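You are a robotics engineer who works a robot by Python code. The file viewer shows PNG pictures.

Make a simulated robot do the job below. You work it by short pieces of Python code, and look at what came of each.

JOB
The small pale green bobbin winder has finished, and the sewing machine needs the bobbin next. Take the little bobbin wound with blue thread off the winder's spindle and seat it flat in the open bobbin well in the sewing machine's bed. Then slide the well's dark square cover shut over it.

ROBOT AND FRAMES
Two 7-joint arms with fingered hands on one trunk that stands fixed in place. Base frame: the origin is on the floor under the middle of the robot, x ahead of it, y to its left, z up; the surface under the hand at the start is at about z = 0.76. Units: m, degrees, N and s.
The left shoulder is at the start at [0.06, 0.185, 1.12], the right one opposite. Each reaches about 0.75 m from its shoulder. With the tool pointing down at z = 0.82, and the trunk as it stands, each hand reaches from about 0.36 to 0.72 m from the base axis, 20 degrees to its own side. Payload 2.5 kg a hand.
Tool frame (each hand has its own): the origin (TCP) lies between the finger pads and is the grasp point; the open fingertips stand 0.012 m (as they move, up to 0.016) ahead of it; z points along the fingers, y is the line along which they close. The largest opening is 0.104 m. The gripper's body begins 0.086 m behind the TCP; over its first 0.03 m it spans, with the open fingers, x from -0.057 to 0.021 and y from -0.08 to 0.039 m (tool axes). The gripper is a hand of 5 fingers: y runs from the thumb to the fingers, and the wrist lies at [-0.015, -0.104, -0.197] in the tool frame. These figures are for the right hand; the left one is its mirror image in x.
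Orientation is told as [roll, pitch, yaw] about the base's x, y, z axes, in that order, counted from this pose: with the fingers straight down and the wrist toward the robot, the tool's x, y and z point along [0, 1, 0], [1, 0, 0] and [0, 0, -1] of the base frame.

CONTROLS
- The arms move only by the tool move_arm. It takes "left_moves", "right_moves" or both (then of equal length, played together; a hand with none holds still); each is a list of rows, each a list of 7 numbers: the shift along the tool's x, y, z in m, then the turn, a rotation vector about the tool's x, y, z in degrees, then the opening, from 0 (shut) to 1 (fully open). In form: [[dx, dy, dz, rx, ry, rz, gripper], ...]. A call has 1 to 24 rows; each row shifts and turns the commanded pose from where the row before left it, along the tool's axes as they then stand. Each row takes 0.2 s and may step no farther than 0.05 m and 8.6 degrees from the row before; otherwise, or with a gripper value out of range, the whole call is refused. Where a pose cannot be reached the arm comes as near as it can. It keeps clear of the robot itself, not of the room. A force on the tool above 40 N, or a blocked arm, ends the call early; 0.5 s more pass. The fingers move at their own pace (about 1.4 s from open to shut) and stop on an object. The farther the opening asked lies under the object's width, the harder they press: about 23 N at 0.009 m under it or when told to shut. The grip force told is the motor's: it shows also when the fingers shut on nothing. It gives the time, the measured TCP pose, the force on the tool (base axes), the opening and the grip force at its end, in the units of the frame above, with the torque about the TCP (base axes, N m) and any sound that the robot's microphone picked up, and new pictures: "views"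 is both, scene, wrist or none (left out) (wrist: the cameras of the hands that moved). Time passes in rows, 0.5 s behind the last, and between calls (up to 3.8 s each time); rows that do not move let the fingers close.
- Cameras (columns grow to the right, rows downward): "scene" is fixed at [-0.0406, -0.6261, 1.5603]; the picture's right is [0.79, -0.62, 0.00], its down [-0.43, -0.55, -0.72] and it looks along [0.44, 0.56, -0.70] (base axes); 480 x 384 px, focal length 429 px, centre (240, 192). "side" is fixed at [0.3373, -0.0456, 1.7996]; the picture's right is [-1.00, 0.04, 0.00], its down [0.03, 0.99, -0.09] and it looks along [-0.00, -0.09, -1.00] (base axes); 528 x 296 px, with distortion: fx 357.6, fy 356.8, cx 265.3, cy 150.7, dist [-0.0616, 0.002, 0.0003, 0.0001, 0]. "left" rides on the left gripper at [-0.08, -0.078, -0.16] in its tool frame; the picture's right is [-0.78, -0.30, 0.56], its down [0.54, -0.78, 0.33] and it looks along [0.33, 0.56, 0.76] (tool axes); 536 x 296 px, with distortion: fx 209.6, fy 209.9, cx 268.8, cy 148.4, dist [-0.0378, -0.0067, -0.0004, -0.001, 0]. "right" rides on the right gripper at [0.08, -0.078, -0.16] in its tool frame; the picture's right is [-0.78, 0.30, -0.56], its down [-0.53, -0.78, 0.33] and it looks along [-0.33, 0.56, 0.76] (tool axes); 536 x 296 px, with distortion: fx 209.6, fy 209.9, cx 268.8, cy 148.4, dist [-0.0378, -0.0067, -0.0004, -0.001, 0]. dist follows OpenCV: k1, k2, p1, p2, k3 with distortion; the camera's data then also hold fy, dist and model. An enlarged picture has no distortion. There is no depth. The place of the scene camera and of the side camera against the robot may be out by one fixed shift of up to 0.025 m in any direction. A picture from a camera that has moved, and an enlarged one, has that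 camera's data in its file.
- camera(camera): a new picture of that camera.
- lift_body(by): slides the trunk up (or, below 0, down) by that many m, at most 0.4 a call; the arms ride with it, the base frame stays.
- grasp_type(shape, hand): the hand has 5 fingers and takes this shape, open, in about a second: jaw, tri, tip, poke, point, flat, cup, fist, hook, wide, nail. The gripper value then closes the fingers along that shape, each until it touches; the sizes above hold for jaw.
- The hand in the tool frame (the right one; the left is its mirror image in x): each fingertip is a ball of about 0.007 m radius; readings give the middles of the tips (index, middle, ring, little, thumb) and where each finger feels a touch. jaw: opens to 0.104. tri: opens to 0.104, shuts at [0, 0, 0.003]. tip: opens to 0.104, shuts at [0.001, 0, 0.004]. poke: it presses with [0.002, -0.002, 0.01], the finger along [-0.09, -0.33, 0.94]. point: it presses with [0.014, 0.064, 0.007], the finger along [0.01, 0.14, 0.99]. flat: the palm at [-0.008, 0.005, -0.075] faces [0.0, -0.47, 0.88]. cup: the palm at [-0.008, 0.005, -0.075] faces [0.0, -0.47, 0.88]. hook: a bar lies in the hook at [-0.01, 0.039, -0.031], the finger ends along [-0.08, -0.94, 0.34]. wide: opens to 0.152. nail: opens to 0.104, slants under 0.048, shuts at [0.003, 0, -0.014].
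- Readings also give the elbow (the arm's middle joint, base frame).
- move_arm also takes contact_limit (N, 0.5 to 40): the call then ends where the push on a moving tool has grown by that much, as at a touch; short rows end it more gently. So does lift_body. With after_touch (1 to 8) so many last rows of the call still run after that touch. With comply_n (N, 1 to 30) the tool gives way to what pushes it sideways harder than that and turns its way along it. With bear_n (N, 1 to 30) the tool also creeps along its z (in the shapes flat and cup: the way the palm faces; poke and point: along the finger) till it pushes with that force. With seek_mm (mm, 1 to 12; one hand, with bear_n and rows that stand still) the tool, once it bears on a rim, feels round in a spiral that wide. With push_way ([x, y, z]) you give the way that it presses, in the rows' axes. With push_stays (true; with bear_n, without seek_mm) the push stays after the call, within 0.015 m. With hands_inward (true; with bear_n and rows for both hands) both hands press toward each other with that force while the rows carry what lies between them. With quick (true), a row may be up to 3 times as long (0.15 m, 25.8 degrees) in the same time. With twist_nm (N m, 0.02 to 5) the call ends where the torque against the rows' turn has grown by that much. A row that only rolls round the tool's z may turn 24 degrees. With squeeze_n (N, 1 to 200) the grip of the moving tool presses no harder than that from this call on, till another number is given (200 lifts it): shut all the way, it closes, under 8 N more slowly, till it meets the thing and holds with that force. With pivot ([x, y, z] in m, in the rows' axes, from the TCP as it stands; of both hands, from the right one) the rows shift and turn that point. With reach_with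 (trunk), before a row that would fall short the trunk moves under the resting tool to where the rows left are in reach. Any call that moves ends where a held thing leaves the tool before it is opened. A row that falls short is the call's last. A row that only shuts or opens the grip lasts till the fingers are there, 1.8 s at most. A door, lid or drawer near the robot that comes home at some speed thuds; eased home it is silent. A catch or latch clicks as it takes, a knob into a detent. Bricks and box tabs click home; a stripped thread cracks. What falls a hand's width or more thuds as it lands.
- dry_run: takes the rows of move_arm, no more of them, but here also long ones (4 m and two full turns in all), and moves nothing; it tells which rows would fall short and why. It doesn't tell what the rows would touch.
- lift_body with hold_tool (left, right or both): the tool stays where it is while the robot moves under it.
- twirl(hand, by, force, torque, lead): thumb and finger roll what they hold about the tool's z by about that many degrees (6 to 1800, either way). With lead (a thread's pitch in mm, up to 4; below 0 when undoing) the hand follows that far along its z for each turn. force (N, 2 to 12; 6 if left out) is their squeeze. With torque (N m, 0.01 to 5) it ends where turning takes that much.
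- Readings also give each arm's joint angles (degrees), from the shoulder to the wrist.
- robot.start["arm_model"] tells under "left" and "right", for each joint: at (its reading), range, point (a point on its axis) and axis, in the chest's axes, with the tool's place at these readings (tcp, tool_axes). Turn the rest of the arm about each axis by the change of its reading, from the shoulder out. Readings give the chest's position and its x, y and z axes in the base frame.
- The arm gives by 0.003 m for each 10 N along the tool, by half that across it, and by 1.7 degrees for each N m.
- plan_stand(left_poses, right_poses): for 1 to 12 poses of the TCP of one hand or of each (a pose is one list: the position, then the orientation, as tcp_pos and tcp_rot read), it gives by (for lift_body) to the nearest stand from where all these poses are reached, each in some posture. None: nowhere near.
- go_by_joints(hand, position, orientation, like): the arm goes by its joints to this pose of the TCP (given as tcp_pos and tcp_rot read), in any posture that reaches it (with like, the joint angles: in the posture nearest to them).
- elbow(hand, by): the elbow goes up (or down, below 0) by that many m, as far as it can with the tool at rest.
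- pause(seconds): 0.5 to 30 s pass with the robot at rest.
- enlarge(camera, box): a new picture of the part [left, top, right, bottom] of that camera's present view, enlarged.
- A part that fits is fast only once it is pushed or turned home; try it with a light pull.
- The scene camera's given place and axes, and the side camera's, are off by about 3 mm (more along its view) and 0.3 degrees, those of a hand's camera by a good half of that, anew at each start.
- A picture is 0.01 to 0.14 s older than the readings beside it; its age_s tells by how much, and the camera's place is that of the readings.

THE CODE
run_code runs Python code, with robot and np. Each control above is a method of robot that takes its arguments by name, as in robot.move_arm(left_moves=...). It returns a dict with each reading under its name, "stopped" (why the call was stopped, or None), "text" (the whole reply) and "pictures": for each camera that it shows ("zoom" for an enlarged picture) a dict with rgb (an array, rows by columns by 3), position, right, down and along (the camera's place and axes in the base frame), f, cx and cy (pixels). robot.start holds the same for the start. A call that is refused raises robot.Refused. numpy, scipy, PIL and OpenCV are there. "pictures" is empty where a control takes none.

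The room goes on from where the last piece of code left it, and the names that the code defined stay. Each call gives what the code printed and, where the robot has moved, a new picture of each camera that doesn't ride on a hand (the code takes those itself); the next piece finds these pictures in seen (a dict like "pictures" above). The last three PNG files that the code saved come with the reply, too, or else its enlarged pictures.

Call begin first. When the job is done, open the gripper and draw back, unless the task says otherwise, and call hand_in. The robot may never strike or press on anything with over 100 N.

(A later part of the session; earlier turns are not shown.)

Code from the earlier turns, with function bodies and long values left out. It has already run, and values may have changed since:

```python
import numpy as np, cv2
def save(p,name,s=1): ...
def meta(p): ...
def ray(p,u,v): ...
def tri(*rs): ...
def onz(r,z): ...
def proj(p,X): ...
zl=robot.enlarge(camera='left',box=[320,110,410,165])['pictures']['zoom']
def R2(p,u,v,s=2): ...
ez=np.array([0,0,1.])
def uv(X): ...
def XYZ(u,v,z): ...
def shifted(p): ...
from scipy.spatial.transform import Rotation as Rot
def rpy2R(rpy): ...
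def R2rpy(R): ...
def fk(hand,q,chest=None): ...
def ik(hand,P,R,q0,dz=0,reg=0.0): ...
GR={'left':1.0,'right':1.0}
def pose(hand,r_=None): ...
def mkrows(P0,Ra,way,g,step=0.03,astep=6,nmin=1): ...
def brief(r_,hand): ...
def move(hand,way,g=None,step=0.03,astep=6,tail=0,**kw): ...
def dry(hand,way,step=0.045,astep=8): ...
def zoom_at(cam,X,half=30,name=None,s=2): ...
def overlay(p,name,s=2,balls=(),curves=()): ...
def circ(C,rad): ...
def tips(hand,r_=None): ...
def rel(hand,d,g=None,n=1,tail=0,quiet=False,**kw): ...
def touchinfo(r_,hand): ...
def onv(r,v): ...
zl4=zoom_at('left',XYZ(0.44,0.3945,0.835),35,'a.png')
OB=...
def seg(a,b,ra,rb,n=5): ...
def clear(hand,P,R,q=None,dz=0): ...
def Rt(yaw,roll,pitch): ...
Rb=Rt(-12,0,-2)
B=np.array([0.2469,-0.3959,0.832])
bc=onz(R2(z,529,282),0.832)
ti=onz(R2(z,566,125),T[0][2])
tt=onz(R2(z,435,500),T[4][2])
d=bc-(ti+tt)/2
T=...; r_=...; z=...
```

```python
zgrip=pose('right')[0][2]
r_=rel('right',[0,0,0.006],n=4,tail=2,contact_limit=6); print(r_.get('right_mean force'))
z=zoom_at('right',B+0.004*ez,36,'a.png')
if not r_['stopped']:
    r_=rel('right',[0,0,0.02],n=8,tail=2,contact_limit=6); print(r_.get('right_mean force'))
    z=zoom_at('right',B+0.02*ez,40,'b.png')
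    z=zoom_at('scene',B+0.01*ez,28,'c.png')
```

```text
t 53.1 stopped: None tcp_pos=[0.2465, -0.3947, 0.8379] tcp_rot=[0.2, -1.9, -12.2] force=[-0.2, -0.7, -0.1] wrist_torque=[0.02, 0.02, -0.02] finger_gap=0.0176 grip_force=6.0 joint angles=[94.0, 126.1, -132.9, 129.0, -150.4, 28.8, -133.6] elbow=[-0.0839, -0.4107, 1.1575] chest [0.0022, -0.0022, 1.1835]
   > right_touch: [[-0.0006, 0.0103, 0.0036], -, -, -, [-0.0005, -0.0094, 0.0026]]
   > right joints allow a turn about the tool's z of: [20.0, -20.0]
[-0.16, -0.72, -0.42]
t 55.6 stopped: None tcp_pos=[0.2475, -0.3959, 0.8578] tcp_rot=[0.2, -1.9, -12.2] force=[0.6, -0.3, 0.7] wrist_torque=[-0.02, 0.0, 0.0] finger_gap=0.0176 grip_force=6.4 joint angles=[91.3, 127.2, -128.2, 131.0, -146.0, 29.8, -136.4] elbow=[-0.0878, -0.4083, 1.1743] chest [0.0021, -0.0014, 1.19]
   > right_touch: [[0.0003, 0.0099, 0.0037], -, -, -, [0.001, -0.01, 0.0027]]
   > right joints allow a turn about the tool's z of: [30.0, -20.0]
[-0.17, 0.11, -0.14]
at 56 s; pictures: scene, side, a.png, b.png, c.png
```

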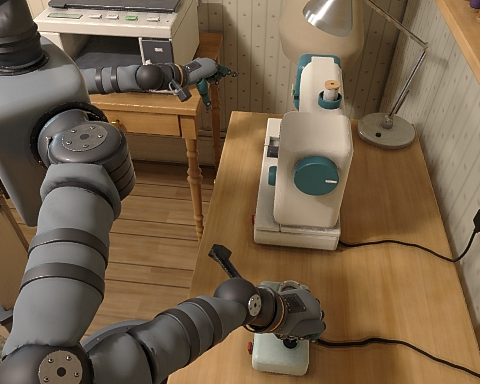

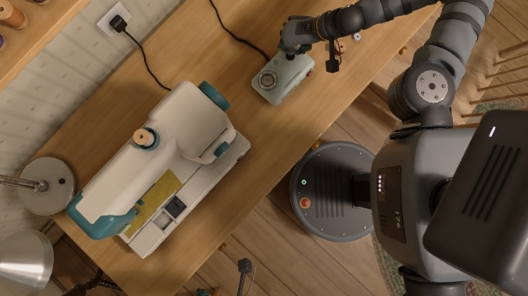

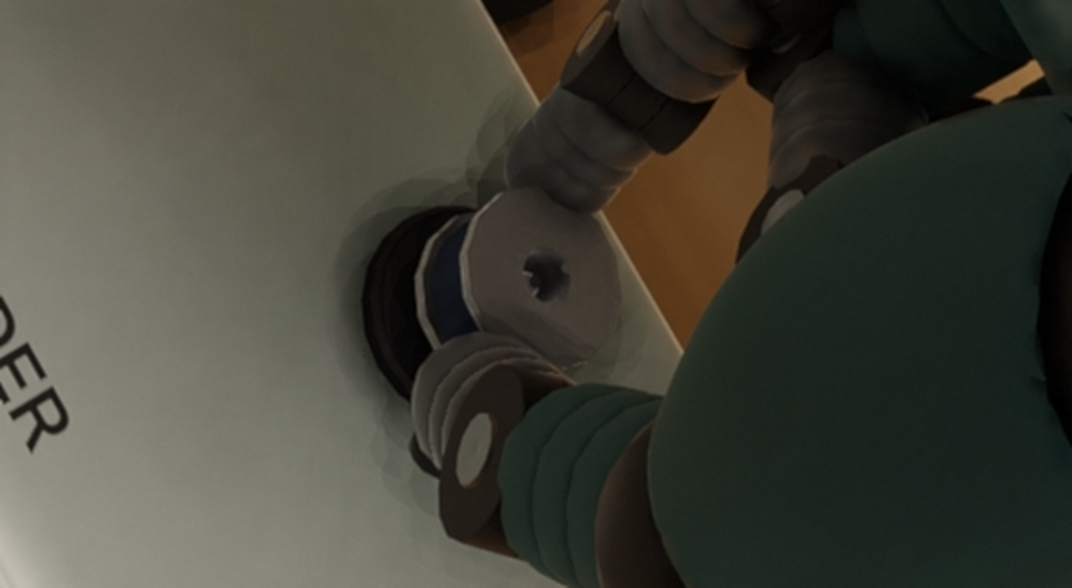

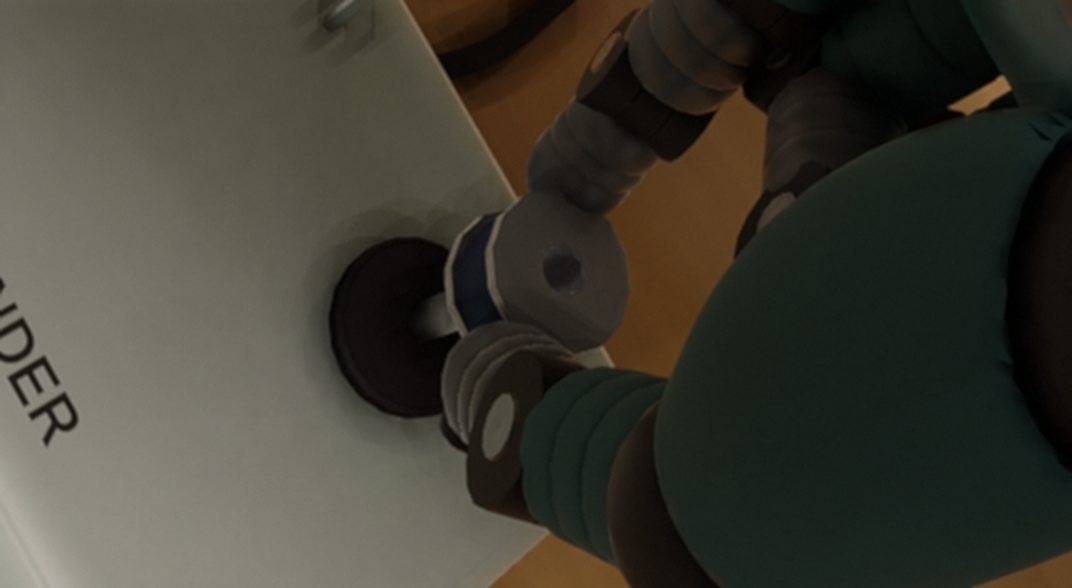

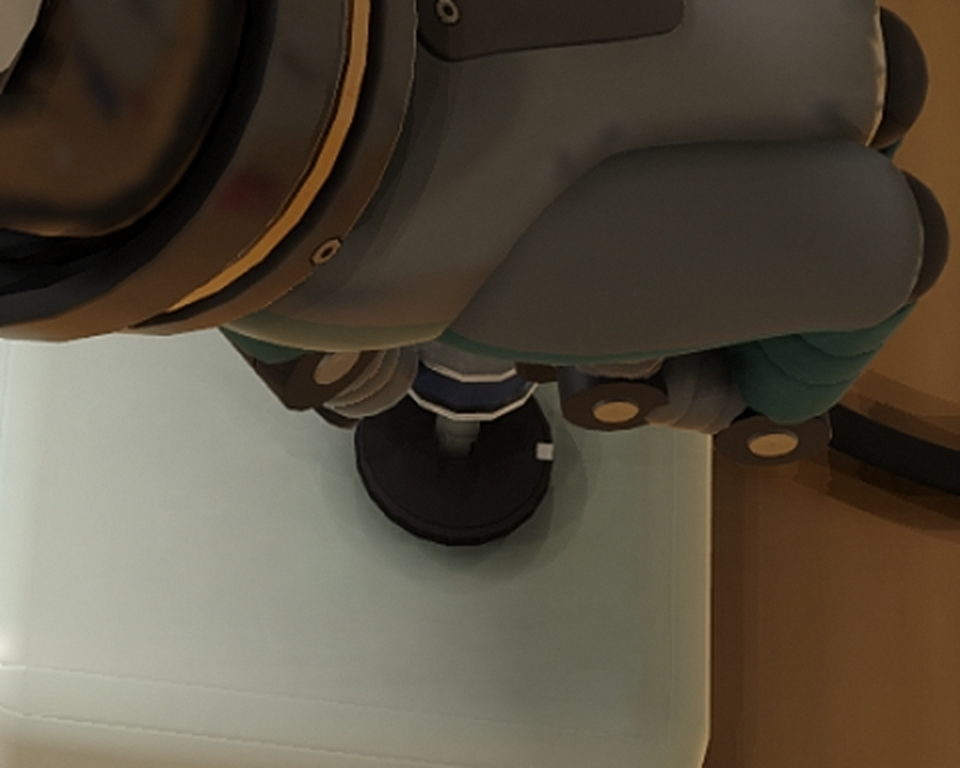

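```python
OB['wheel']=([0.085,0.43,0.93],[0.14,0.53,1.04])
# check the pillar / base corner positions from the pictures
sd=shifted(robot.camera(camera='side')['pictures']['side']); sc=shifted(robot.camera(camera='scene')['pictures']['scene'])
for n,a,b in [('bed FR corner',(250.5,145),(254,229)),('knob',(221,150),(273,176)),('switch',(240.5,159),(252,220)),('wheel centre',(217,93),(315,177))]:
    x,e=tri(ray(sd,*a),ray(sc,*b)); print(n,uv(x),e)
def pathclear(hand,way):
    P,R=pose(hand); res=[]
    for P1,R1 in way:
        rv=Rot.from_matrix(R.T@R1).as_rotvec()
        res.append(min([clear(hand,P+(np.array(P1)-P)*t,R@Rot.from_rotvec(rv*t).as_matrix()) for t in np.linspace(0,1,8)],key=lambda x:x[1]))
        P,R=np.array(P1),R1
    return res
way=[([0.25,-0.395,0.89],Rb),([0.31,-0.28,0.89],Rt(0,0,-2)),([0.32,-0.13,0.88],Rt(10,0,-2)),([0.36,-0.04,0.86],Rt(10,0,-2)),(XYZ(0.30,0.285,0.84),Rt(10,0,-2)),(XYZ(0.30,0.285,0.772),Rt(10,0,-2))]
print(pathclear('right',way)); dry('right',way)
```

```text
bed FR corner [0.1515 0.364  0.8217] [0.0015, 0.0015]
knob [0.2146 0.3966 0.9279] [0.0015, 0.0015]
switch [0.1973 0.3575 0.8006] [0.0037, 0.0037]
wheel centre [0.1275 0.4767 1.0127] [0.0025, 0.0025]
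[('wheel', np.float64(0.1542)), ('wheel', np.float64(0.0251)), ('wheel', np.float64(0.009)), ('pillar', np.float64(0.0249)), ('knob', np.float64(0.0394)), ('base', np.float64(0.0123))]
15 right hand would fall short: row 5, 6, 7, 8, 15 (row 5: joint 4 at its end (1 is at the shoulder); short by 0.025 m and 2.0 degrees; another posture of the arm reaches the last pose; with reach_with the robot looks for a place from which the rows are in reach)
right fingertips at the last pose, as now bent (base frame): [[0.425, 0.015, 0.768], [0.407, 0.004, 0.829], [0.409, -0.013, 0.837], [0.409, -0.025, 0.841], [0.395, 0.011, 0.769]]
at 56 s; pictures: scene, side
```

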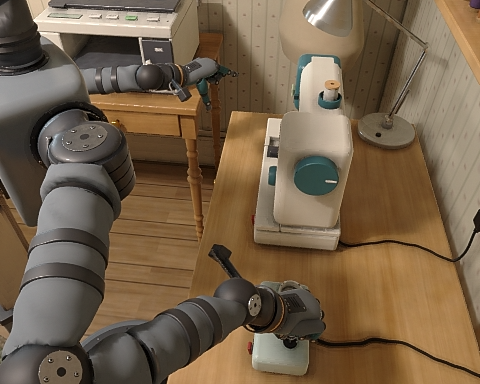

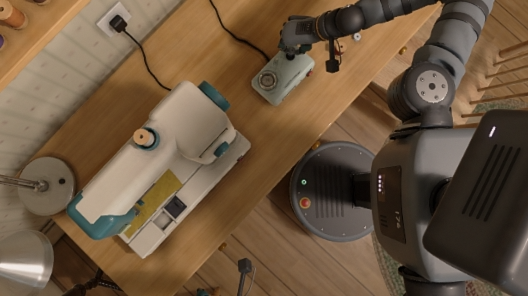

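```python
def dry2(hand,way,step=0.045,astep=8):
    P0,Ra=pose(hand); rows=mkrows(P0,Ra,way,GR[hand],step,astep)
    return len(rows),robot.dry_run(**{hand+'_moves':rows})['text'].split('\n')[0]
for y1,y2,y3 in [(10,25,25),(20,35,30),(30,45,30),(20,45,45)]:
  for zt in [0.88]:
    way=[([0.25,-0.395,0.885],Rb),([0.30,-0.29,zt],Rt(y1,0,-2)),([0.305,-0.20,zt-0.01],Rt(y2,0,-2)),([0.315,-0.11,zt-0.02],Rt(y2,0,-2)),(XYZ(0.27,0.285,0.84),Rt(y3,0,-2)),(XYZ(0.27,0.285,0.772),Rt(y3,0,-2))]
    print(y1,y2,y3,zt,[(a,float(b)) for a,b in pathclear('right',way)]); print('   ',dry2('right',way))
```

```text
10 25 25 0.88 [('wheel', 0.1542), ('wheel', 0.0362), ('wheel', 0.0094), ('wheel', 0.0111), ('knob', 0.0261), ('base', 0.0121)]
    (15, 'right hand would fall short: row 15 (row 15: joint 5 at its end (1 is at the shoulder); short by 0.013 m and 1.0 degrees; another posture of the arm reaches the last pose; with reach_with the robot looks for a place from which the rows are in reach)')
20 35 30 0.88 [('wheel', 0.1542), ('wheel', 0.0337), ('wheel', 0.0052), ('wheel', 0.0113), ('knob', 0.0265), ('base', 0.0128)]
    (16, 'right hand would fall short: row 16 (row 16: joint 5 at its end (1 is at the shoulder); short by 0.013 m and 0.0 degrees; another posture of the arm reaches the last pose; with reach_with the robot looks for a place from which the rows are in reach)')
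30 45 30 0.88 [('wheel', 0.1542), ('wheel', 0.0328), ('wheel', 0.0021), ('pillar', 0.0108), ('knob', 0.0273), ('base', 0.0128)]
    (18, 'right hand would fall short: row 18 (row 18: joint 5 at its end (1 is at the shoulder); short by 0.015 m and 0.0 degrees; another posture of the arm reaches the last pose; with reach_with the robot looks for a place from which the rows are in reach)')
20 45 45 0.88 [('wheel', 0.1542), ('wheel', 0.0337), ('wheel', 0.0034), ('pillar', 0.0108), ('knob', 0.0278), ('base', 0.0171)]
    (17, 'every row is in reach')
at 56 s; pictures: scene, side
```

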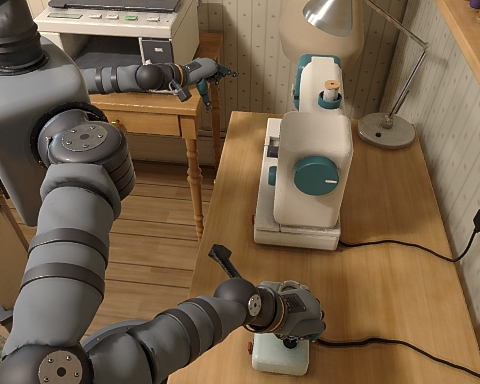

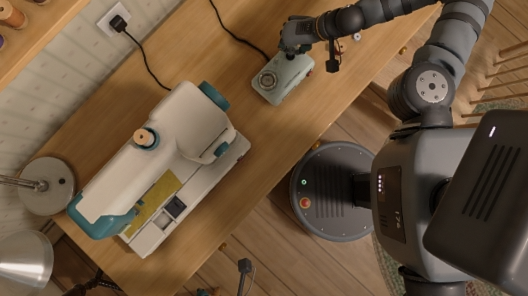

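```python
OB['wheel']=([0.11,0.43,0.96],[0.16,0.53,1.06]); OB['pillar']=([0.15,0.405,0.83],[0.285,0.55,1.075]); OB['base']=([0.145,0.358,0.70],[0.57,0.56,0.836]); OB['knob']=([0.185,0.385,0.90],[0.24,0.41,0.98]); OB['switch']=([0.175,0.348,0.78],[0.22,0.37,0.82])
way=[([0.25,-0.395,0.885],Rb),([0.29,-0.29,0.88],Rt(20,0,-2)),([0.295,-0.20,0.87],Rt(42,0,-2)),([0.31,-0.11,0.86],Rt(42,0,-2)),(XYZ(0.29,0.285,0.85),Rt(40,0,-2))]
print([(a,float(b)) for a,b in pathclear('right',way)]); t_=dry2('right',way); print(t_)
if 'every row' in t_[1]:
    r_=move('right',way[:2],step=0.015,astep=4,tail=1)
    if not r_['stopped']:
        r_=move('right',way[2:],step=0.015,astep=4,tail=1)
r=robot.camera(camera='right')['pictures']['right']; save(r,'a.png',2)
```

```text
[('wheel', 0.1792), ('wheel', 0.0698), ('wheel', 0.0285), ('wheel', 0.0285), ('knob', 0.0301)]
(15, 'every row is in reach')
t 57.9 stopped: None tcp_pos=[0.2894, -0.2883, 0.8802] tcp_rot=[-0.2, -1.8, 20.4] force=[-0.7, -1.1, -0.5] wrist_torque=[0.0, 0.02, 0.02] finger_gap=0.0176 grip_force=6.0 joint angles=[78.3, 109.6, -113.6, 137.2, -131.5, 27.0, -155.4] elbow=[-0.014, -0.4482, 1.1937] chest [0.0027, -0.0006, 1.1872]
   > right_touch: [[-0.0011, 0.0101, 0.0033], -, -, -, [-0.0014, -0.0104, 0.003]]
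   > right joints allow a turn about the tool's z of: [10.0, 0.0]
t 63.9 stopped: None tcp_pos=[0.4072, 0.0028, 0.8512] tcp_rot=[-0.1, -2.4, 40.2] force=[0.7, 0.1, -0.3] wrist_torque=[0.01, 0.01, 0.01] finger_gap=0.0159 grip_force=5.8 joint angles=[73.4, 35.3, -102.1, 114.9, -146.4, 51.2, -120.6] elbow=[0.2821, -0.3266, 1.1133] chest [0.0022, 0.0007, 1.182]
   > right_touch: [[-0.0007, 0.0096, 0.0039], -, -, -, [0.0003, -0.0098, 0.0034]]
   > right joints allow a turn about the tool's z of: [360.0, -30.0]
at 64 s; pictures: scene, side, a.png
```

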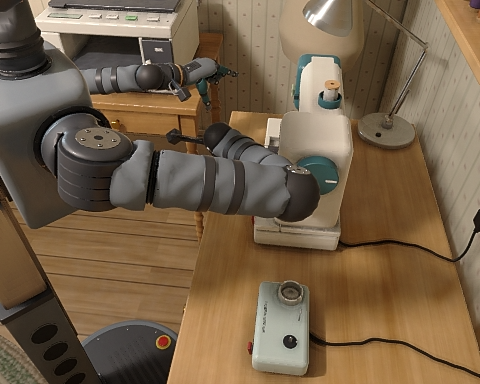

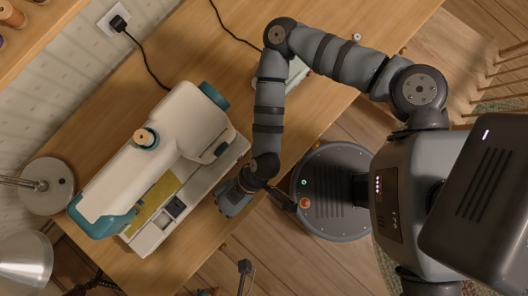

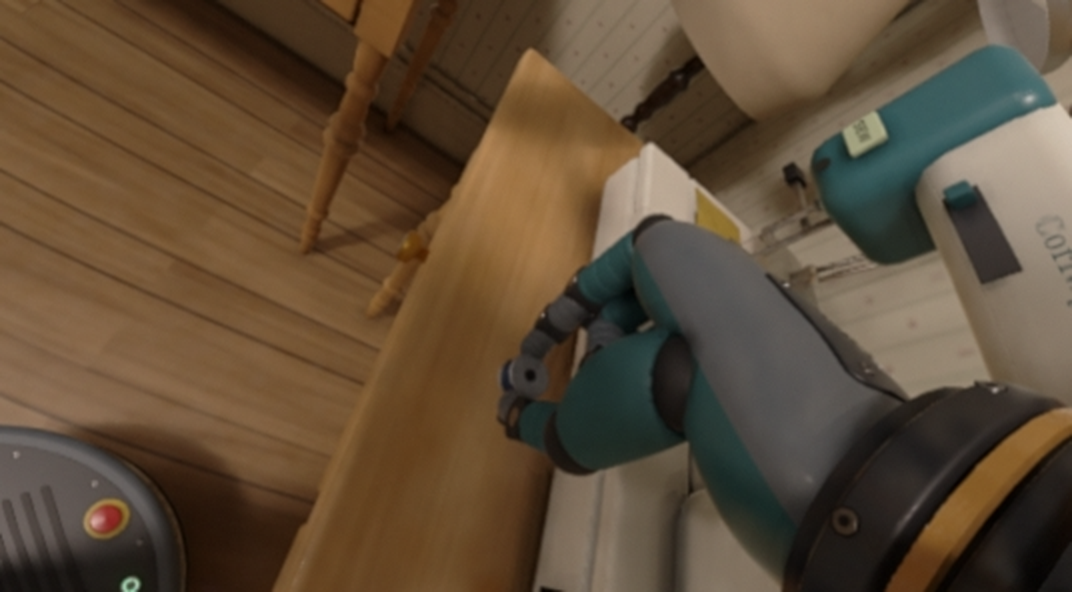

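```python
for px in [(520,58),(430,260),(330,490)]: print('table edge',uv(onz(R2(r,*px),0.76)))
for px in [(548,500),(535,580)]: print('machine base',uv(onz(R2(r,*px),0.76)))
Rx=Rt(42,0,-2)
way=[(XYZ(0.29,0.289,0.785),Rx)]
print(dry2('right',[(XYZ(0.29,0.289,0.768),Rx)]))
r_=move('right',way,step=0.006,tail=2,contact_limit=4)
zz=zoom_at('right',pose('right')[0],45,'a.png')
zz=zoom_at('side',pose('right')[0]+0.05*ez,40,'b.png')
```

```text
table edge [0.6658 0.2334 0.76  ]
table edge [0.3786 0.2383 0.76  ]
table edge [0.2275 0.2406 0.76  ]
machine base [0.2584 0.3721 0.76  ]
machine base [0.2126 0.3735 0.76  ]
(2, 'every row is in reach')
t 67.1 stopped: None tcp_pos=[0.4083, 0.0002, 0.7857] tcp_rot=[0.1, -1.6, 41.7] force=[0.0, 0.2, 0.3] wrist_torque=[0.04, 0.02, 0.01] finger_gap=0.016 grip_force=5.8 joint angles=[65.2, 32.5, -104.7, 104.4, -153.7, 43.1, -121.6] elbow=[0.2736, -0.3127, 1.0796] chest [0.0022, 0.0008, 1.182]
   > right_touch: [[-0.0001, 0.0102, 0.004], -, -, -, [-0.0003, -0.0104, 0.0034]]
   > right joints allow a turn about the tool's z of: [170.0, -30.0]
at 67 s; pictures: scene, side, a.png, b.png
```

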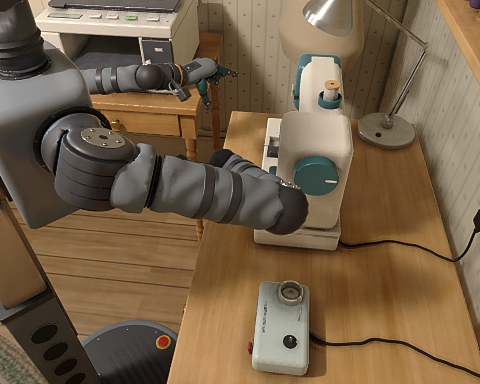

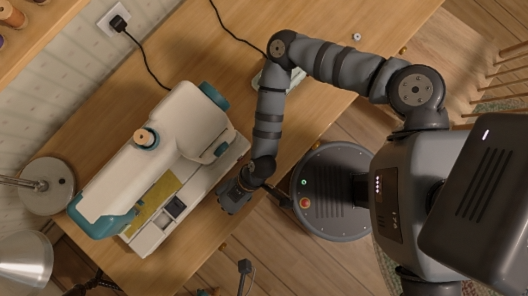

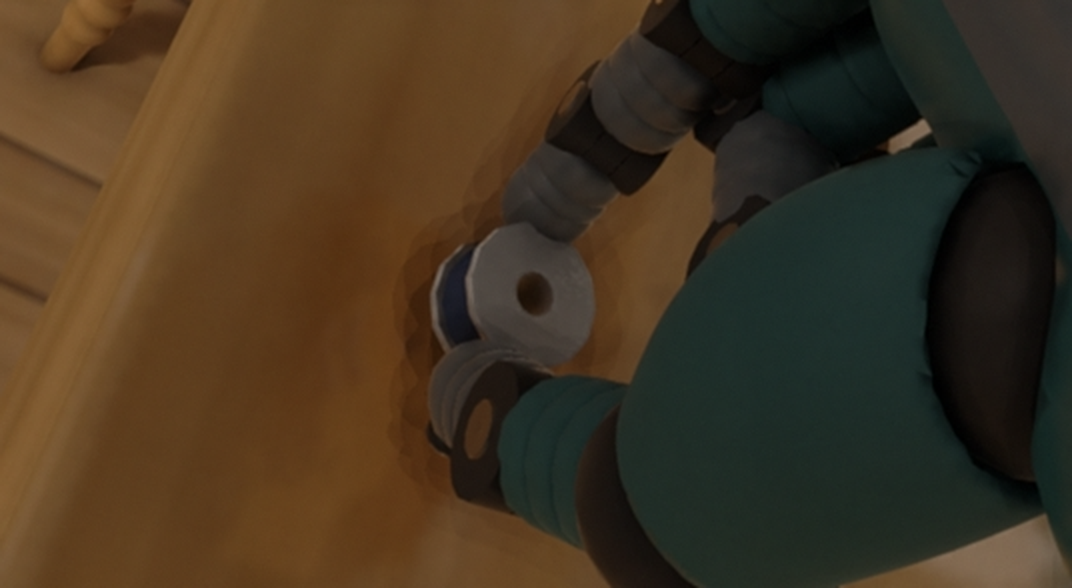

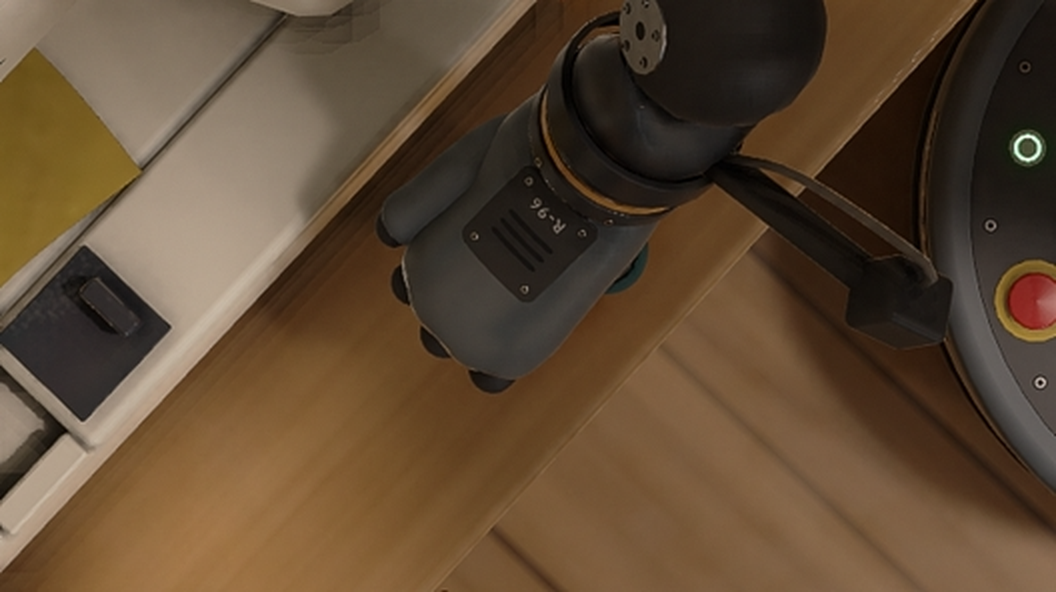

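```python
r_=rel('right',[0,0,-0.008],n=4,tail=3,contact_limit=2); print(r_.get('right_mean force'))
for i in range(14):
    r_=rel('right',[0,0,-0.001],tail=4,quiet=True,contact_limit=3)
    mf=r_.get('right_mean force') or r_['right_force']
    print(r_['right_tcp_pos'],mf,r_.get('right_touch'),r_['stopped'])
    if r_['stopped'] or mf[2]>0.9: break
zz=zoom_at('right',pose('right')[0],36,'a.png')
```

```text
t 68.7 stopped: None tcp_pos=[0.4071, 0.0001, 0.7773] tcp_rot=[0.1, -1.6, 41.7] force=[0.1, 0.7, 0.4] wrist_torque=[0.01, 0.01, -0.03] finger_gap=0.016 grip_force=5.8 joint angles=[64.0, 32.0, -104.8, 102.9, -154.8, 42.2, -121.4] elbow=[0.2716, -0.312, 1.0694] chest [0.0022, 0.0008, 1.182]
   > right_touch: [[0.0006, 0.0101, 0.0044], -, -, -, [0.0003, -0.0101, 0.0028]]
   > right joints allow a turn about the tool's z of: [160.0, -30.0]
[0.12, 0.38, 0.02]
[0.4073, -0.0001, 0.7753] [0.11, 0.09, -0.03] [[0.0002, 0.0099, 0.0048], None, None, None, [0.0003, -0.0096, 0.0029]] None
[0.408, 0.0006, 0.775] [0.04, -0.13, 0.24] [[-0.0001, 0.0102, 0.0046], None, None, None, [-0.0007, -0.0104, 0.0034]] None
[0.4076, 0.0003, 0.7735] [0.06, 0.17, -0.22] [[0.0004, 0.0101, 0.0035], None, None, None, [-0.0003, -0.0106, 0.0035]] None
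[0.4077, 0.0003, 0.7735] [-0.1, -0.09, 0.35] [[0.0, 0.0098, 0.0036], None, None, None, [0.0, -0.0097, 0.0026]] None
[0.409, 0.0001, 0.7712] [-1.2, 0.1, 0.7] [[-0.0004, 0.0098, 0.0038], None, None, None, [0.0011, -0.013, 0.0048]] stopped in row 2 (right hand): the force on the tool changed by as much as was asked; the commanded pose now lies on the row's line, as far along as the tool got
at 74 s; pictures: scene, side, a.png
```

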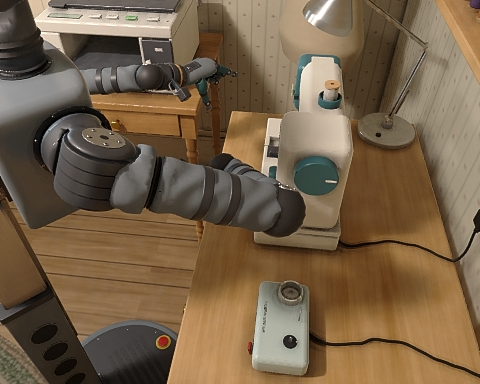

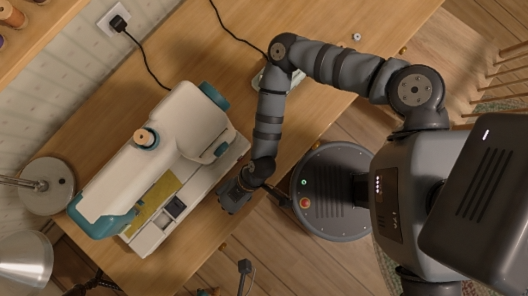

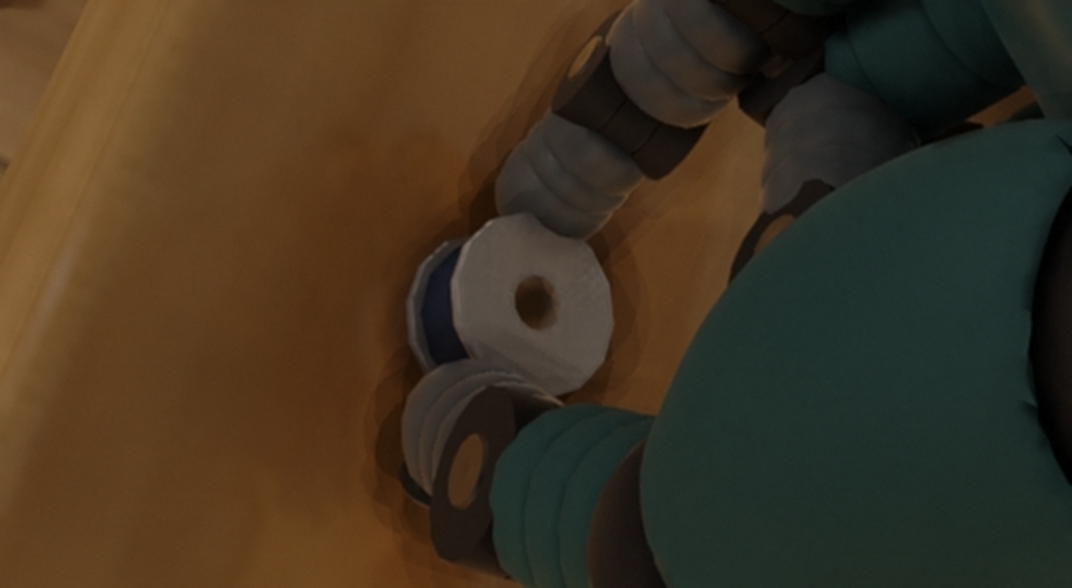

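```python
r_=rel('right',[0,0,0.0006],tail=1)
r_=move('right',[],g=0.34,tail=5); print(r_.get('right_mean force'))
r_=rel('right',[0,0,0.035],n=7,tail=1)
X0=np.array([0.409,0.0,0.7715])
zx1=zoom_at('right',X0,36,'a.png')
r_=move('right',[(XYZ(0.27,0.28,0.87),Rt(42,0,-2)),([0.315,-0.11,0.87],Rt(42,0,-2))],step=0.02,tail=1)
zx2=zoom_at('side',X0,25,'b.png')
```

```text
t 74.9 stopped: None tcp_pos=[0.4095, -0.0002, 0.7716] tcp_rot=[-0.1, -1.5, 41.7] force=[0.2, -0.7, 0.1] wrist_torque=[-0.02, 0.01, -0.04] finger_gap=0.016 grip_force=5.7 joint angles=[63.7, 31.8, -104.9, 102.2, -155.0, 41.7, -121.5] elbow=[0.2722, -0.3118, 1.0717] chest [0.0022, 0.0008, 1.1819]
   > right_touch: [[-0.0007, 0.0101, 0.0041], -, -, -, [0.0002, -0.0104, 0.003]]
   > right joints allow a turn about the tool's z of: [150.0, -30.0]
t 77.1 stopped: None tcp_pos=[0.4088, -0.0008, 0.7729] tcp_rot=[0.1, -1.6, 41.7] force=[-0.6, 0.6, 0.1] wrist_torque=[-0.01, 0.01, 0.01] finger_gap=0.0349 grip_force=0.0 joint angles=[63.7, 31.9, -104.8, 102.2, -155.0, 41.7, -121.5] elbow=[0.2722, -0.3118, 1.0717] chest [0.0022, 0.0008, 1.182]
   > right joints allow a turn about the tool's z of: [150.0, -30.0]
[0.03, -0.1, -0.05]
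t 78.8 stopped: None tcp_pos=[0.4087, 0.0011, 0.8087] tcp_rot=[0.0, -1.5, 41.6] force=[0.5, 0.3, 0.6] wrist_torque=[0.01, 0.01, 0.01] finger_gap=0.0349 grip_force=0.1 joint angles=[68.3, 33.7, -104.1, 108.3, -150.4, 45.6, -122.2] elbow=[0.2781, -0.3168, 1.0908] chest [0.0022, 0.0008, 1.182]
   > right joints allow a turn about the tool's z of: [360.0, -20.0]
t 81.6 stopped: None tcp_pos=[0.3133, -0.1127, 0.8704] tcp_rot=[0.1, -2.1, 42.2] force=[-0.8, 0.2, -0.1] wrist_torque=[0.0, -0.02, -0.02] finger_gap=0.0349 grip_force=0.1 joint angles=[72.2, 69.4, -107.1, 140.6, -151.6, 44.6, -129.3] elbow=[0.1685, -0.429, 1.14] chest [0.0049, -0.0006, 1.1813]
   > right joints allow a turn about the tool's z of: [10.0, -20.0]
at 82 s; pictures: scene, side, a.png, b.png
```

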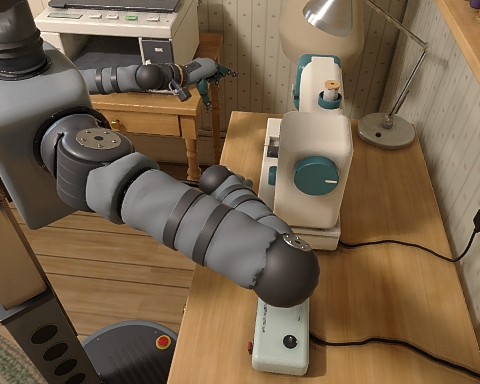

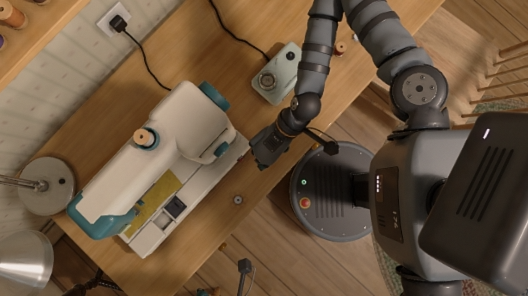

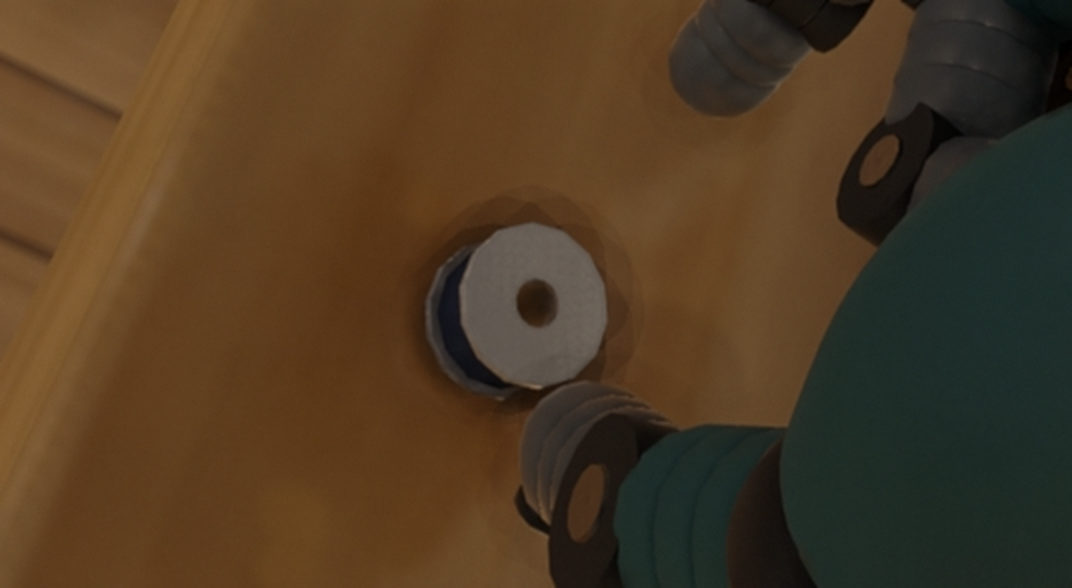

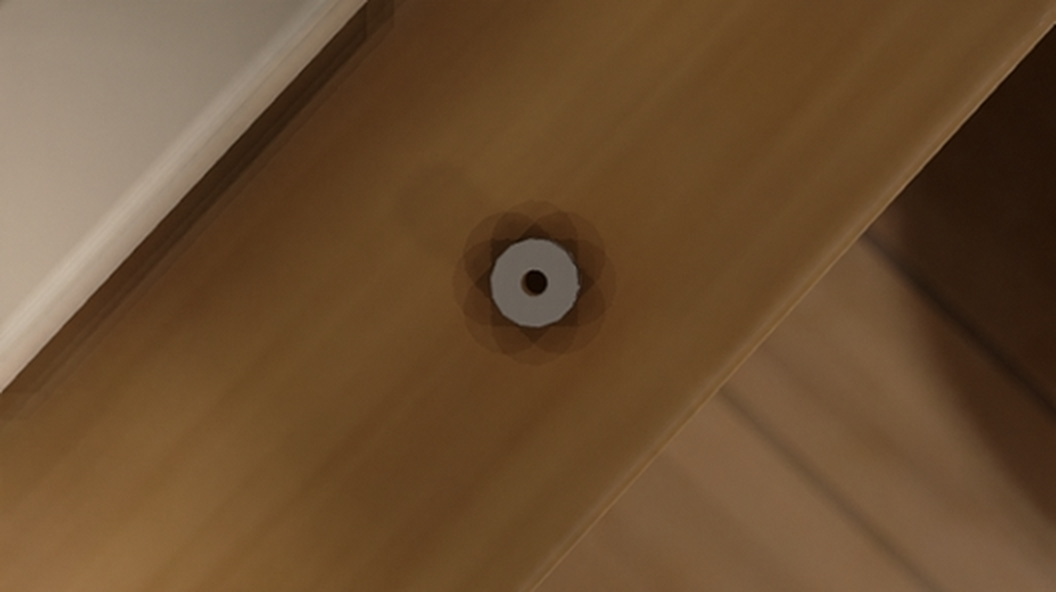

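```python
print(onz(R2(zx1,534,305),0.7715),onz(R2(zx2,535,283),0.7715))
X0=onz(R2(zx1,534,305),0.7715)
way=[([0.295,-0.20,0.875],Rt(42,0,-2)),([0.29,-0.29,0.89],Rt(20,0,-2)),([0.31,-0.40,0.95],Rt(5,0,-2)),([0.33,-0.42,1.06],Rt(-5,0,-2))]
print([(a,float(b)) for a,b in pathclear('right',way)]); t_=dry2('right',way); print(t_)
if 'every row' in t_[1]:
    r_=move('right',way,step=0.025,astep=5,tail=1)
Rl=Rt(0,-13,-2)
way=[([0.47,0.14,0.93],Rl),([0.41,0.02,0.87],Rl),([0.408,0.0,0.772],Rl)]
print([(a,float(b)) for a,b in pathclear('left',way)]); print(dry2('left',way))
way+=[([0.408,0.0,0.86],Rl),(XYZ(0.457,0.32,0.86),Rl),(XYZ(0.457,0.3945,0.855),Rl),(XYZ(0.457,0.3945,0.835),Rl)]
print([(a,float(b)) for a,b in pathclear('left',way)]); print(dry2('left',way,step=0.05))
```

```text
[ 0.4078 -0.0011  0.7715] [ 0.4079 -0.0016  0.7715]
[('wheel', 0.0285), ('wheel', 0.0285), ('wheel', 0.0686), ('wheel', 0.1331)]
(11, 'right hand would fall short: row 11 (row 11: joint 2, 5 at its end (1 is at the shoulder); short by 0.024 m and 2.0 degrees; another posture of the arm reaches the last pose; with reach_with the robot looks for a place from which the rows are in reach)')
[('base', 0.1344), ('base', 0.0658), ('base', 0.0376)]
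(12, 'every row is in reach')
[('base', 0.1344), ('base', 0.0658), ('base', 0.0376), ('base', 0.0376), ('base', 0.0231), ('base', 0.0083), ('base', -0.007)]
(20, 'every row is in reach')
at 82 s; pictures: scene, side
```

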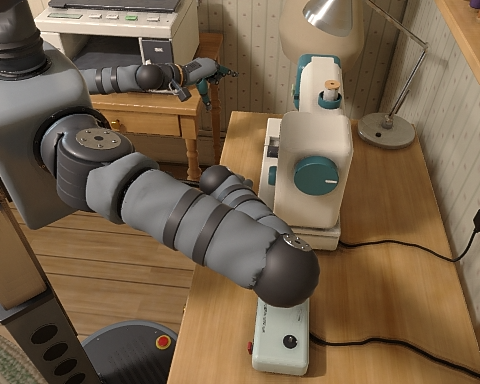

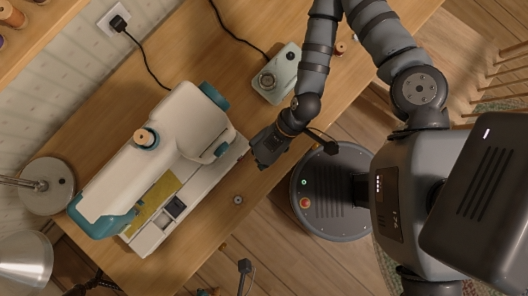

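```python
way=[([0.295,-0.20,0.875],Rt(42,0,-2)),([0.29,-0.29,0.89],Rt(20,0,-2)),([0.31,-0.40,0.96],Rt(5,0,-2))]
t_=dry2('right',way); print(t_)
if 'every row' in t_[1]:
    r_=move('right',way,step=0.025,astep=5,tail=1)
    r_=move('left',[([0.50,0.16,0.91],Rl),(XYZ(0.457,0.32,0.875),Rl)],g=0.32,step=0.02,astep=4,tail=2)
    Wc=XYZ(0.457,0.3945,0.835)
    zw1=zoom_at('left',Wc,36,'a.png')
    r_=move('left',[(XYZ(0.457,0.3945,0.86),Rl)],step=0.006,tail=2,contact_limit=3)
    zw2=zoom_at('left',Wc,40,'b.png')
    zz=zoom_at('side',Wc+0.07*ez,36,'c.png')
```

```text
(8, 'every row is in reach')
t 87.0 stopped: None tcp_pos=[0.3102, -0.3976, 0.9579] tcp_rot=[-0.1, -2.0, 4.9] force=[-0.4, 0.3, -0.2] wrist_torque=[-0.01, -0.03, 0.0] finger_gap=0.0349 grip_force=0.0 joint angles=[8.1, 133.5, -56.3, 125.5, -121.6, -6.9, -129.9] elbow=[0.0442, -0.3898, 1.3574] chest [0.0025, 0.0008, 1.1823]
   > right joints allow a turn about the tool's z of: [100.0, -110.0]
t 90.6 stopped: None tcp_pos=[0.5483, 0.0968, 0.8752] tcp_rot=[-12.9, -1.9, -0.2] force=[-0.3, -0.4, 1.0] wrist_torque=[0.0, -0.02, 0.01] finger_gap=0.0331 grip_force=0.1 joint angles=[43.9, 30.8, -47.3, 91.4, 33.2, -65.4, 47.1] elbow=[0.2407, 0.3115, 1.0184] chest [0.0031, -0.0022, 1.1822]
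   > left joints allow a turn about the tool's z of: [90.0, -100.0]
t 94.6 stopped: None tcp_pos=[0.6046, 0.0438, 0.8576] tcp_rot=[-13.1, -2.2, 0.2] force=[-0.1, 0.2, -0.3] wrist_torque=[-0.02, 0.02, 0.03] finger_gap=0.0331 grip_force=0.1 joint angles=[51.3, 15.6, -49.9, 68.2, 29.7, -58.6, 44.0] elbow=[0.2747, 0.2433, 1.0256] chest [0.0034, -0.0026, 1.1822]
   > left joints allow a turn about the tool's z of: [60.0, -60.0]
at 95 s; pictures: scene, side, a.png, b.png, c.png
```

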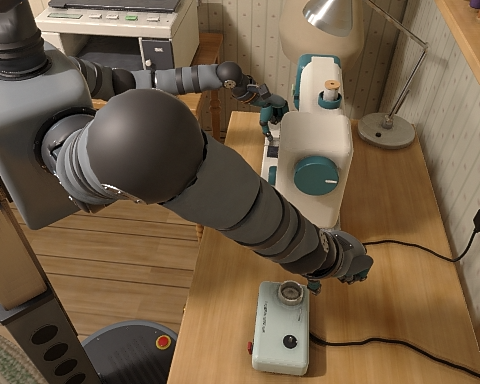

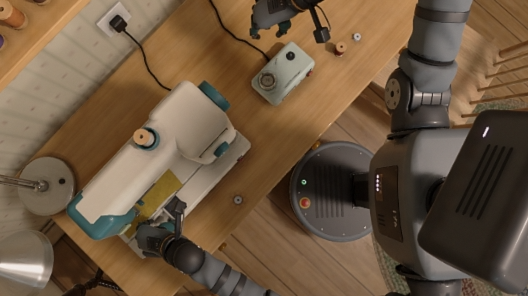

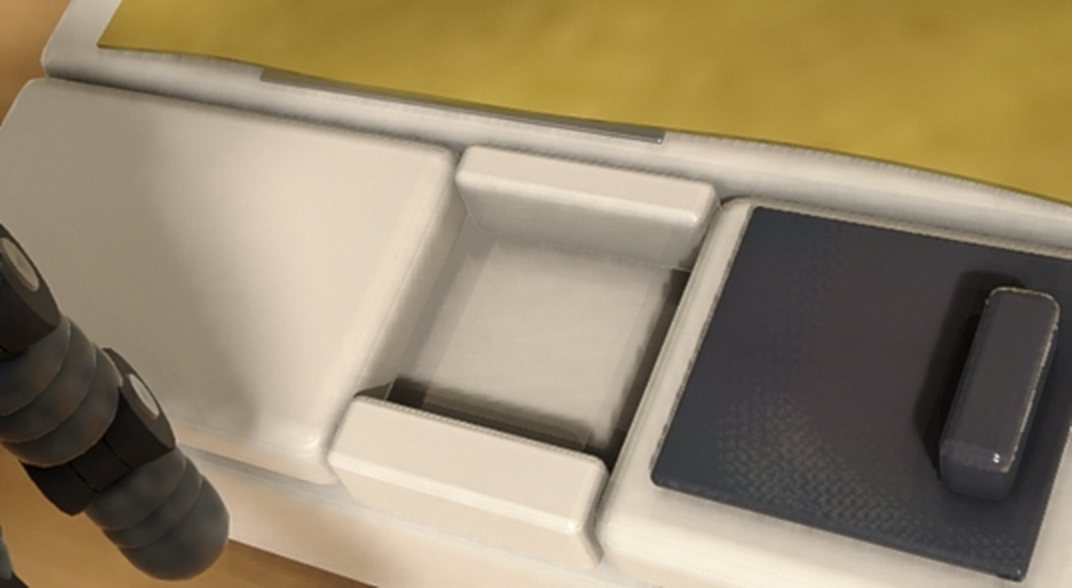

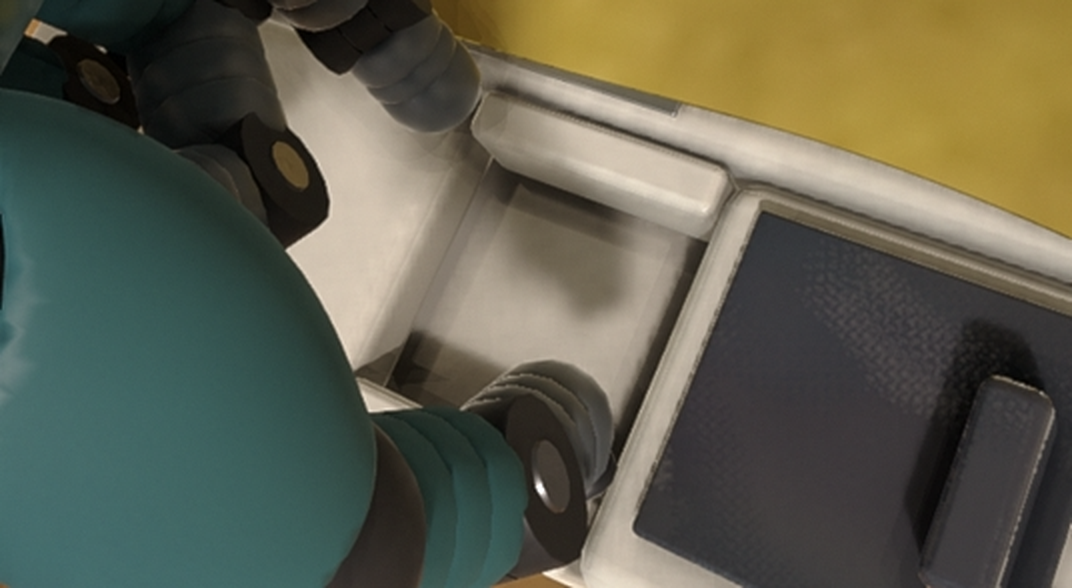

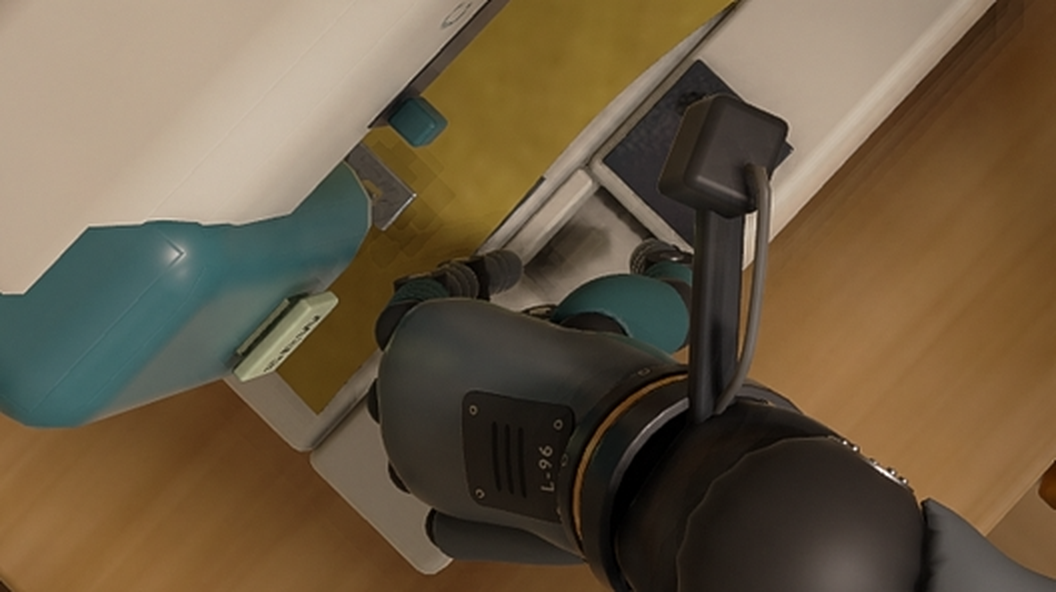

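```python
pts={'cover A':[(zw1,755,208),(zw2,763,211),(zl4,650,195),(zl,523,164)],'cover D':[(zw1,651,478),(zw2,635,529),(zl4,596,417),(zl,449,419)],
'floor BL':[(zw1,478,228),(zw2,500,168),(zl4,272,329)],'plate corner':[(zw1,662,141),(zw2,680,116),(zl4,497,188)],
'front wall inner L':[(zw1,358,396),(zl4,178,434),(zl,177,366)],'front wall inner R':[(zw1,603,461),(zl4,520,427),(zl,408,405)],
'tab BL':[(zw1,992,290),(zw2,992,378),(zl,735,234)],'tab BR':[(zw1,1056,300),(zw2,1052,398),(zl,796,240)]}
for k,v in pts.items():
    x,e=tri(*[R2(*a) for a in v]); print(k,uv(x),e)
T=tips('left')
def rect(u0,u1,v0,v1,z): return [XYZ(u0,v0,z),XYZ(u1,v0,z),XYZ(u1,v1,z),XYZ(u0,v1,z),XYZ(u0,v0,z)]
cv_=[(rect(0.438,0.476,0.3755,0.4135,0.835),'yellow'),(rect(0.438,0.476,0.3755,0.4135,0.822),'cyan')]
overlay(zw2,'a.png',2,[(T[0],0.007),(T[4],0.007)],cv_); overlay(zw1,'b.png',2,[],cv_)
r_=move('left',[(XYZ(0.457,0.3945,0.852),Rl)],g=0.03,step=0.004,tail=6)
r_=move('left',[(XYZ(0.457,0.3945,0.840),Rl)],step=0.002,tail=2,contact_limit=2)
for i in range(14):
    if r_['stopped'] or r_.get('left_touch'): break
    r_=rel('left',[0,0,-0.001],tail=2,quiet=True,contact_limit=3)
    T=tips('left'); print(uv(np.array(r_['left_tcp_pos'])),r_.get('left_mean force'),round(T[0][2]-.007,4),round(T[4][2]-.007,4),r_.get('left_touch'),r_['stopped'])
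zw3=zoom_at('left',Wc,40); overlay(zw3,'c.png',2,[(T[0],0.007),(T[4],0.007)],cv_)
```

```text
cover A [0.431  0.4163 0.8346] [0.0003, 0.0012, 0.0018, 0.0012]
cover D [0.431  0.3727 0.8343] [0.0003, 0.0012, 0.0017, 0.0014]
floor BL [0.4771 0.4129 0.8182] [0.0004, 0.0017, 0.0018]
plate corner [0.448  0.4258 0.8321] [0.0006, 0.0011, 0.0016]
front wall inner L [0.4782 0.3761 0.8289] [0.0011, 0.0016, 0.0009]
front wall inner R [0.4393 0.376  0.8288] [0.0011, 0.0013, 0.001]
tab BL [0.3965 0.4032 0.8475] [0.0008, 0.0004, 0.0012]
tab BR [0.3895 0.4037 0.8468] [0.0007, 0.0009, 0.0011]
t 96.4 stopped: None tcp_pos=[0.6018, 0.0436, 0.8536] tcp_rot=[-13.0, -2.1, -0.3] force=[0.6, 0.8, 0.4] wrist_torque=[-0.03, -0.02, 0.01] finger_gap=0.0019 grip_force=0.0 joint angles=[51.6, 16.5, -52.0, 68.1, 30.9, -57.3, 44.6] elbow=[0.2733, 0.2459, 1.0278] chest [0.0035, -0.0031, 1.1831]
   > left joints allow a turn about the tool's z of: [60.0, -60.0]
t 98.4 stopped: None tcp_pos=[0.6023, 0.0449, 0.8399] tcp_rot=[-12.9, -2.0, 0.2] force=[-0.2, -0.9, -0.9] wrist_torque=[0.01, 0.0, -0.01] finger_gap=0.0019 grip_force=0.0 joint angles=[50.7, 15.6, -52.2, 65.7, 29.8, -55.1, 44.8] elbow=[0.2707, 0.2416, 1.0246] chest [0.0035, -0.0031, 1.1831]
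   > left joints allow a turn about the tool's z of: [50.0, -60.0]
[0.4579 0.3938 0.8391] [0.08, 0.24, 0.13] 0.8288 0.8291 None None
[0.4569 0.3939 0.8369] [0.24, 0.07, 0.14] 0.8265 0.8269 None None
[0.4575 0.3929 0.8363] [-0.06, 0.02, 0.33] 0.8259 0.8263 None None
[0.4574 0.393  0.8365] [0.64, 0.17, 0.12] 0.8261 0.8265 None None
[0.4571 0.3949 0.8354] [0.44, -0.14, 0.02] 0.825 0.8254 None None
[0.4574 0.3934 0.8348] [-0.05, 0.05, 0.23] 0.8244 0.8248 None None
[0.4583 0.3944 0.8346] [-0.17, 0.29, -0.13] 0.8242 0.8246 None None
[0.4579 0.3941 0.832 ] [0.07, -0.06, -0.23] 0.8216 0.822 None None
[0.4579 0.3939 0.8312] [-0.31, -0.11, -0.25] 0.8208 0.8212 None None
[0.4579 0.3935 0.8308] [-0.35, -0.26, -0.01] 0.8204 0.8208 None None
[0.4571 0.3938 0.83  ] [0.46, -0.89, 0.61] 0.8196 0.8204 [None, None, None, None, [0.0054, -0.0181, -0.0053]] None
at 107 s; pictures: scene, side, a.png, b.png, c.png
```

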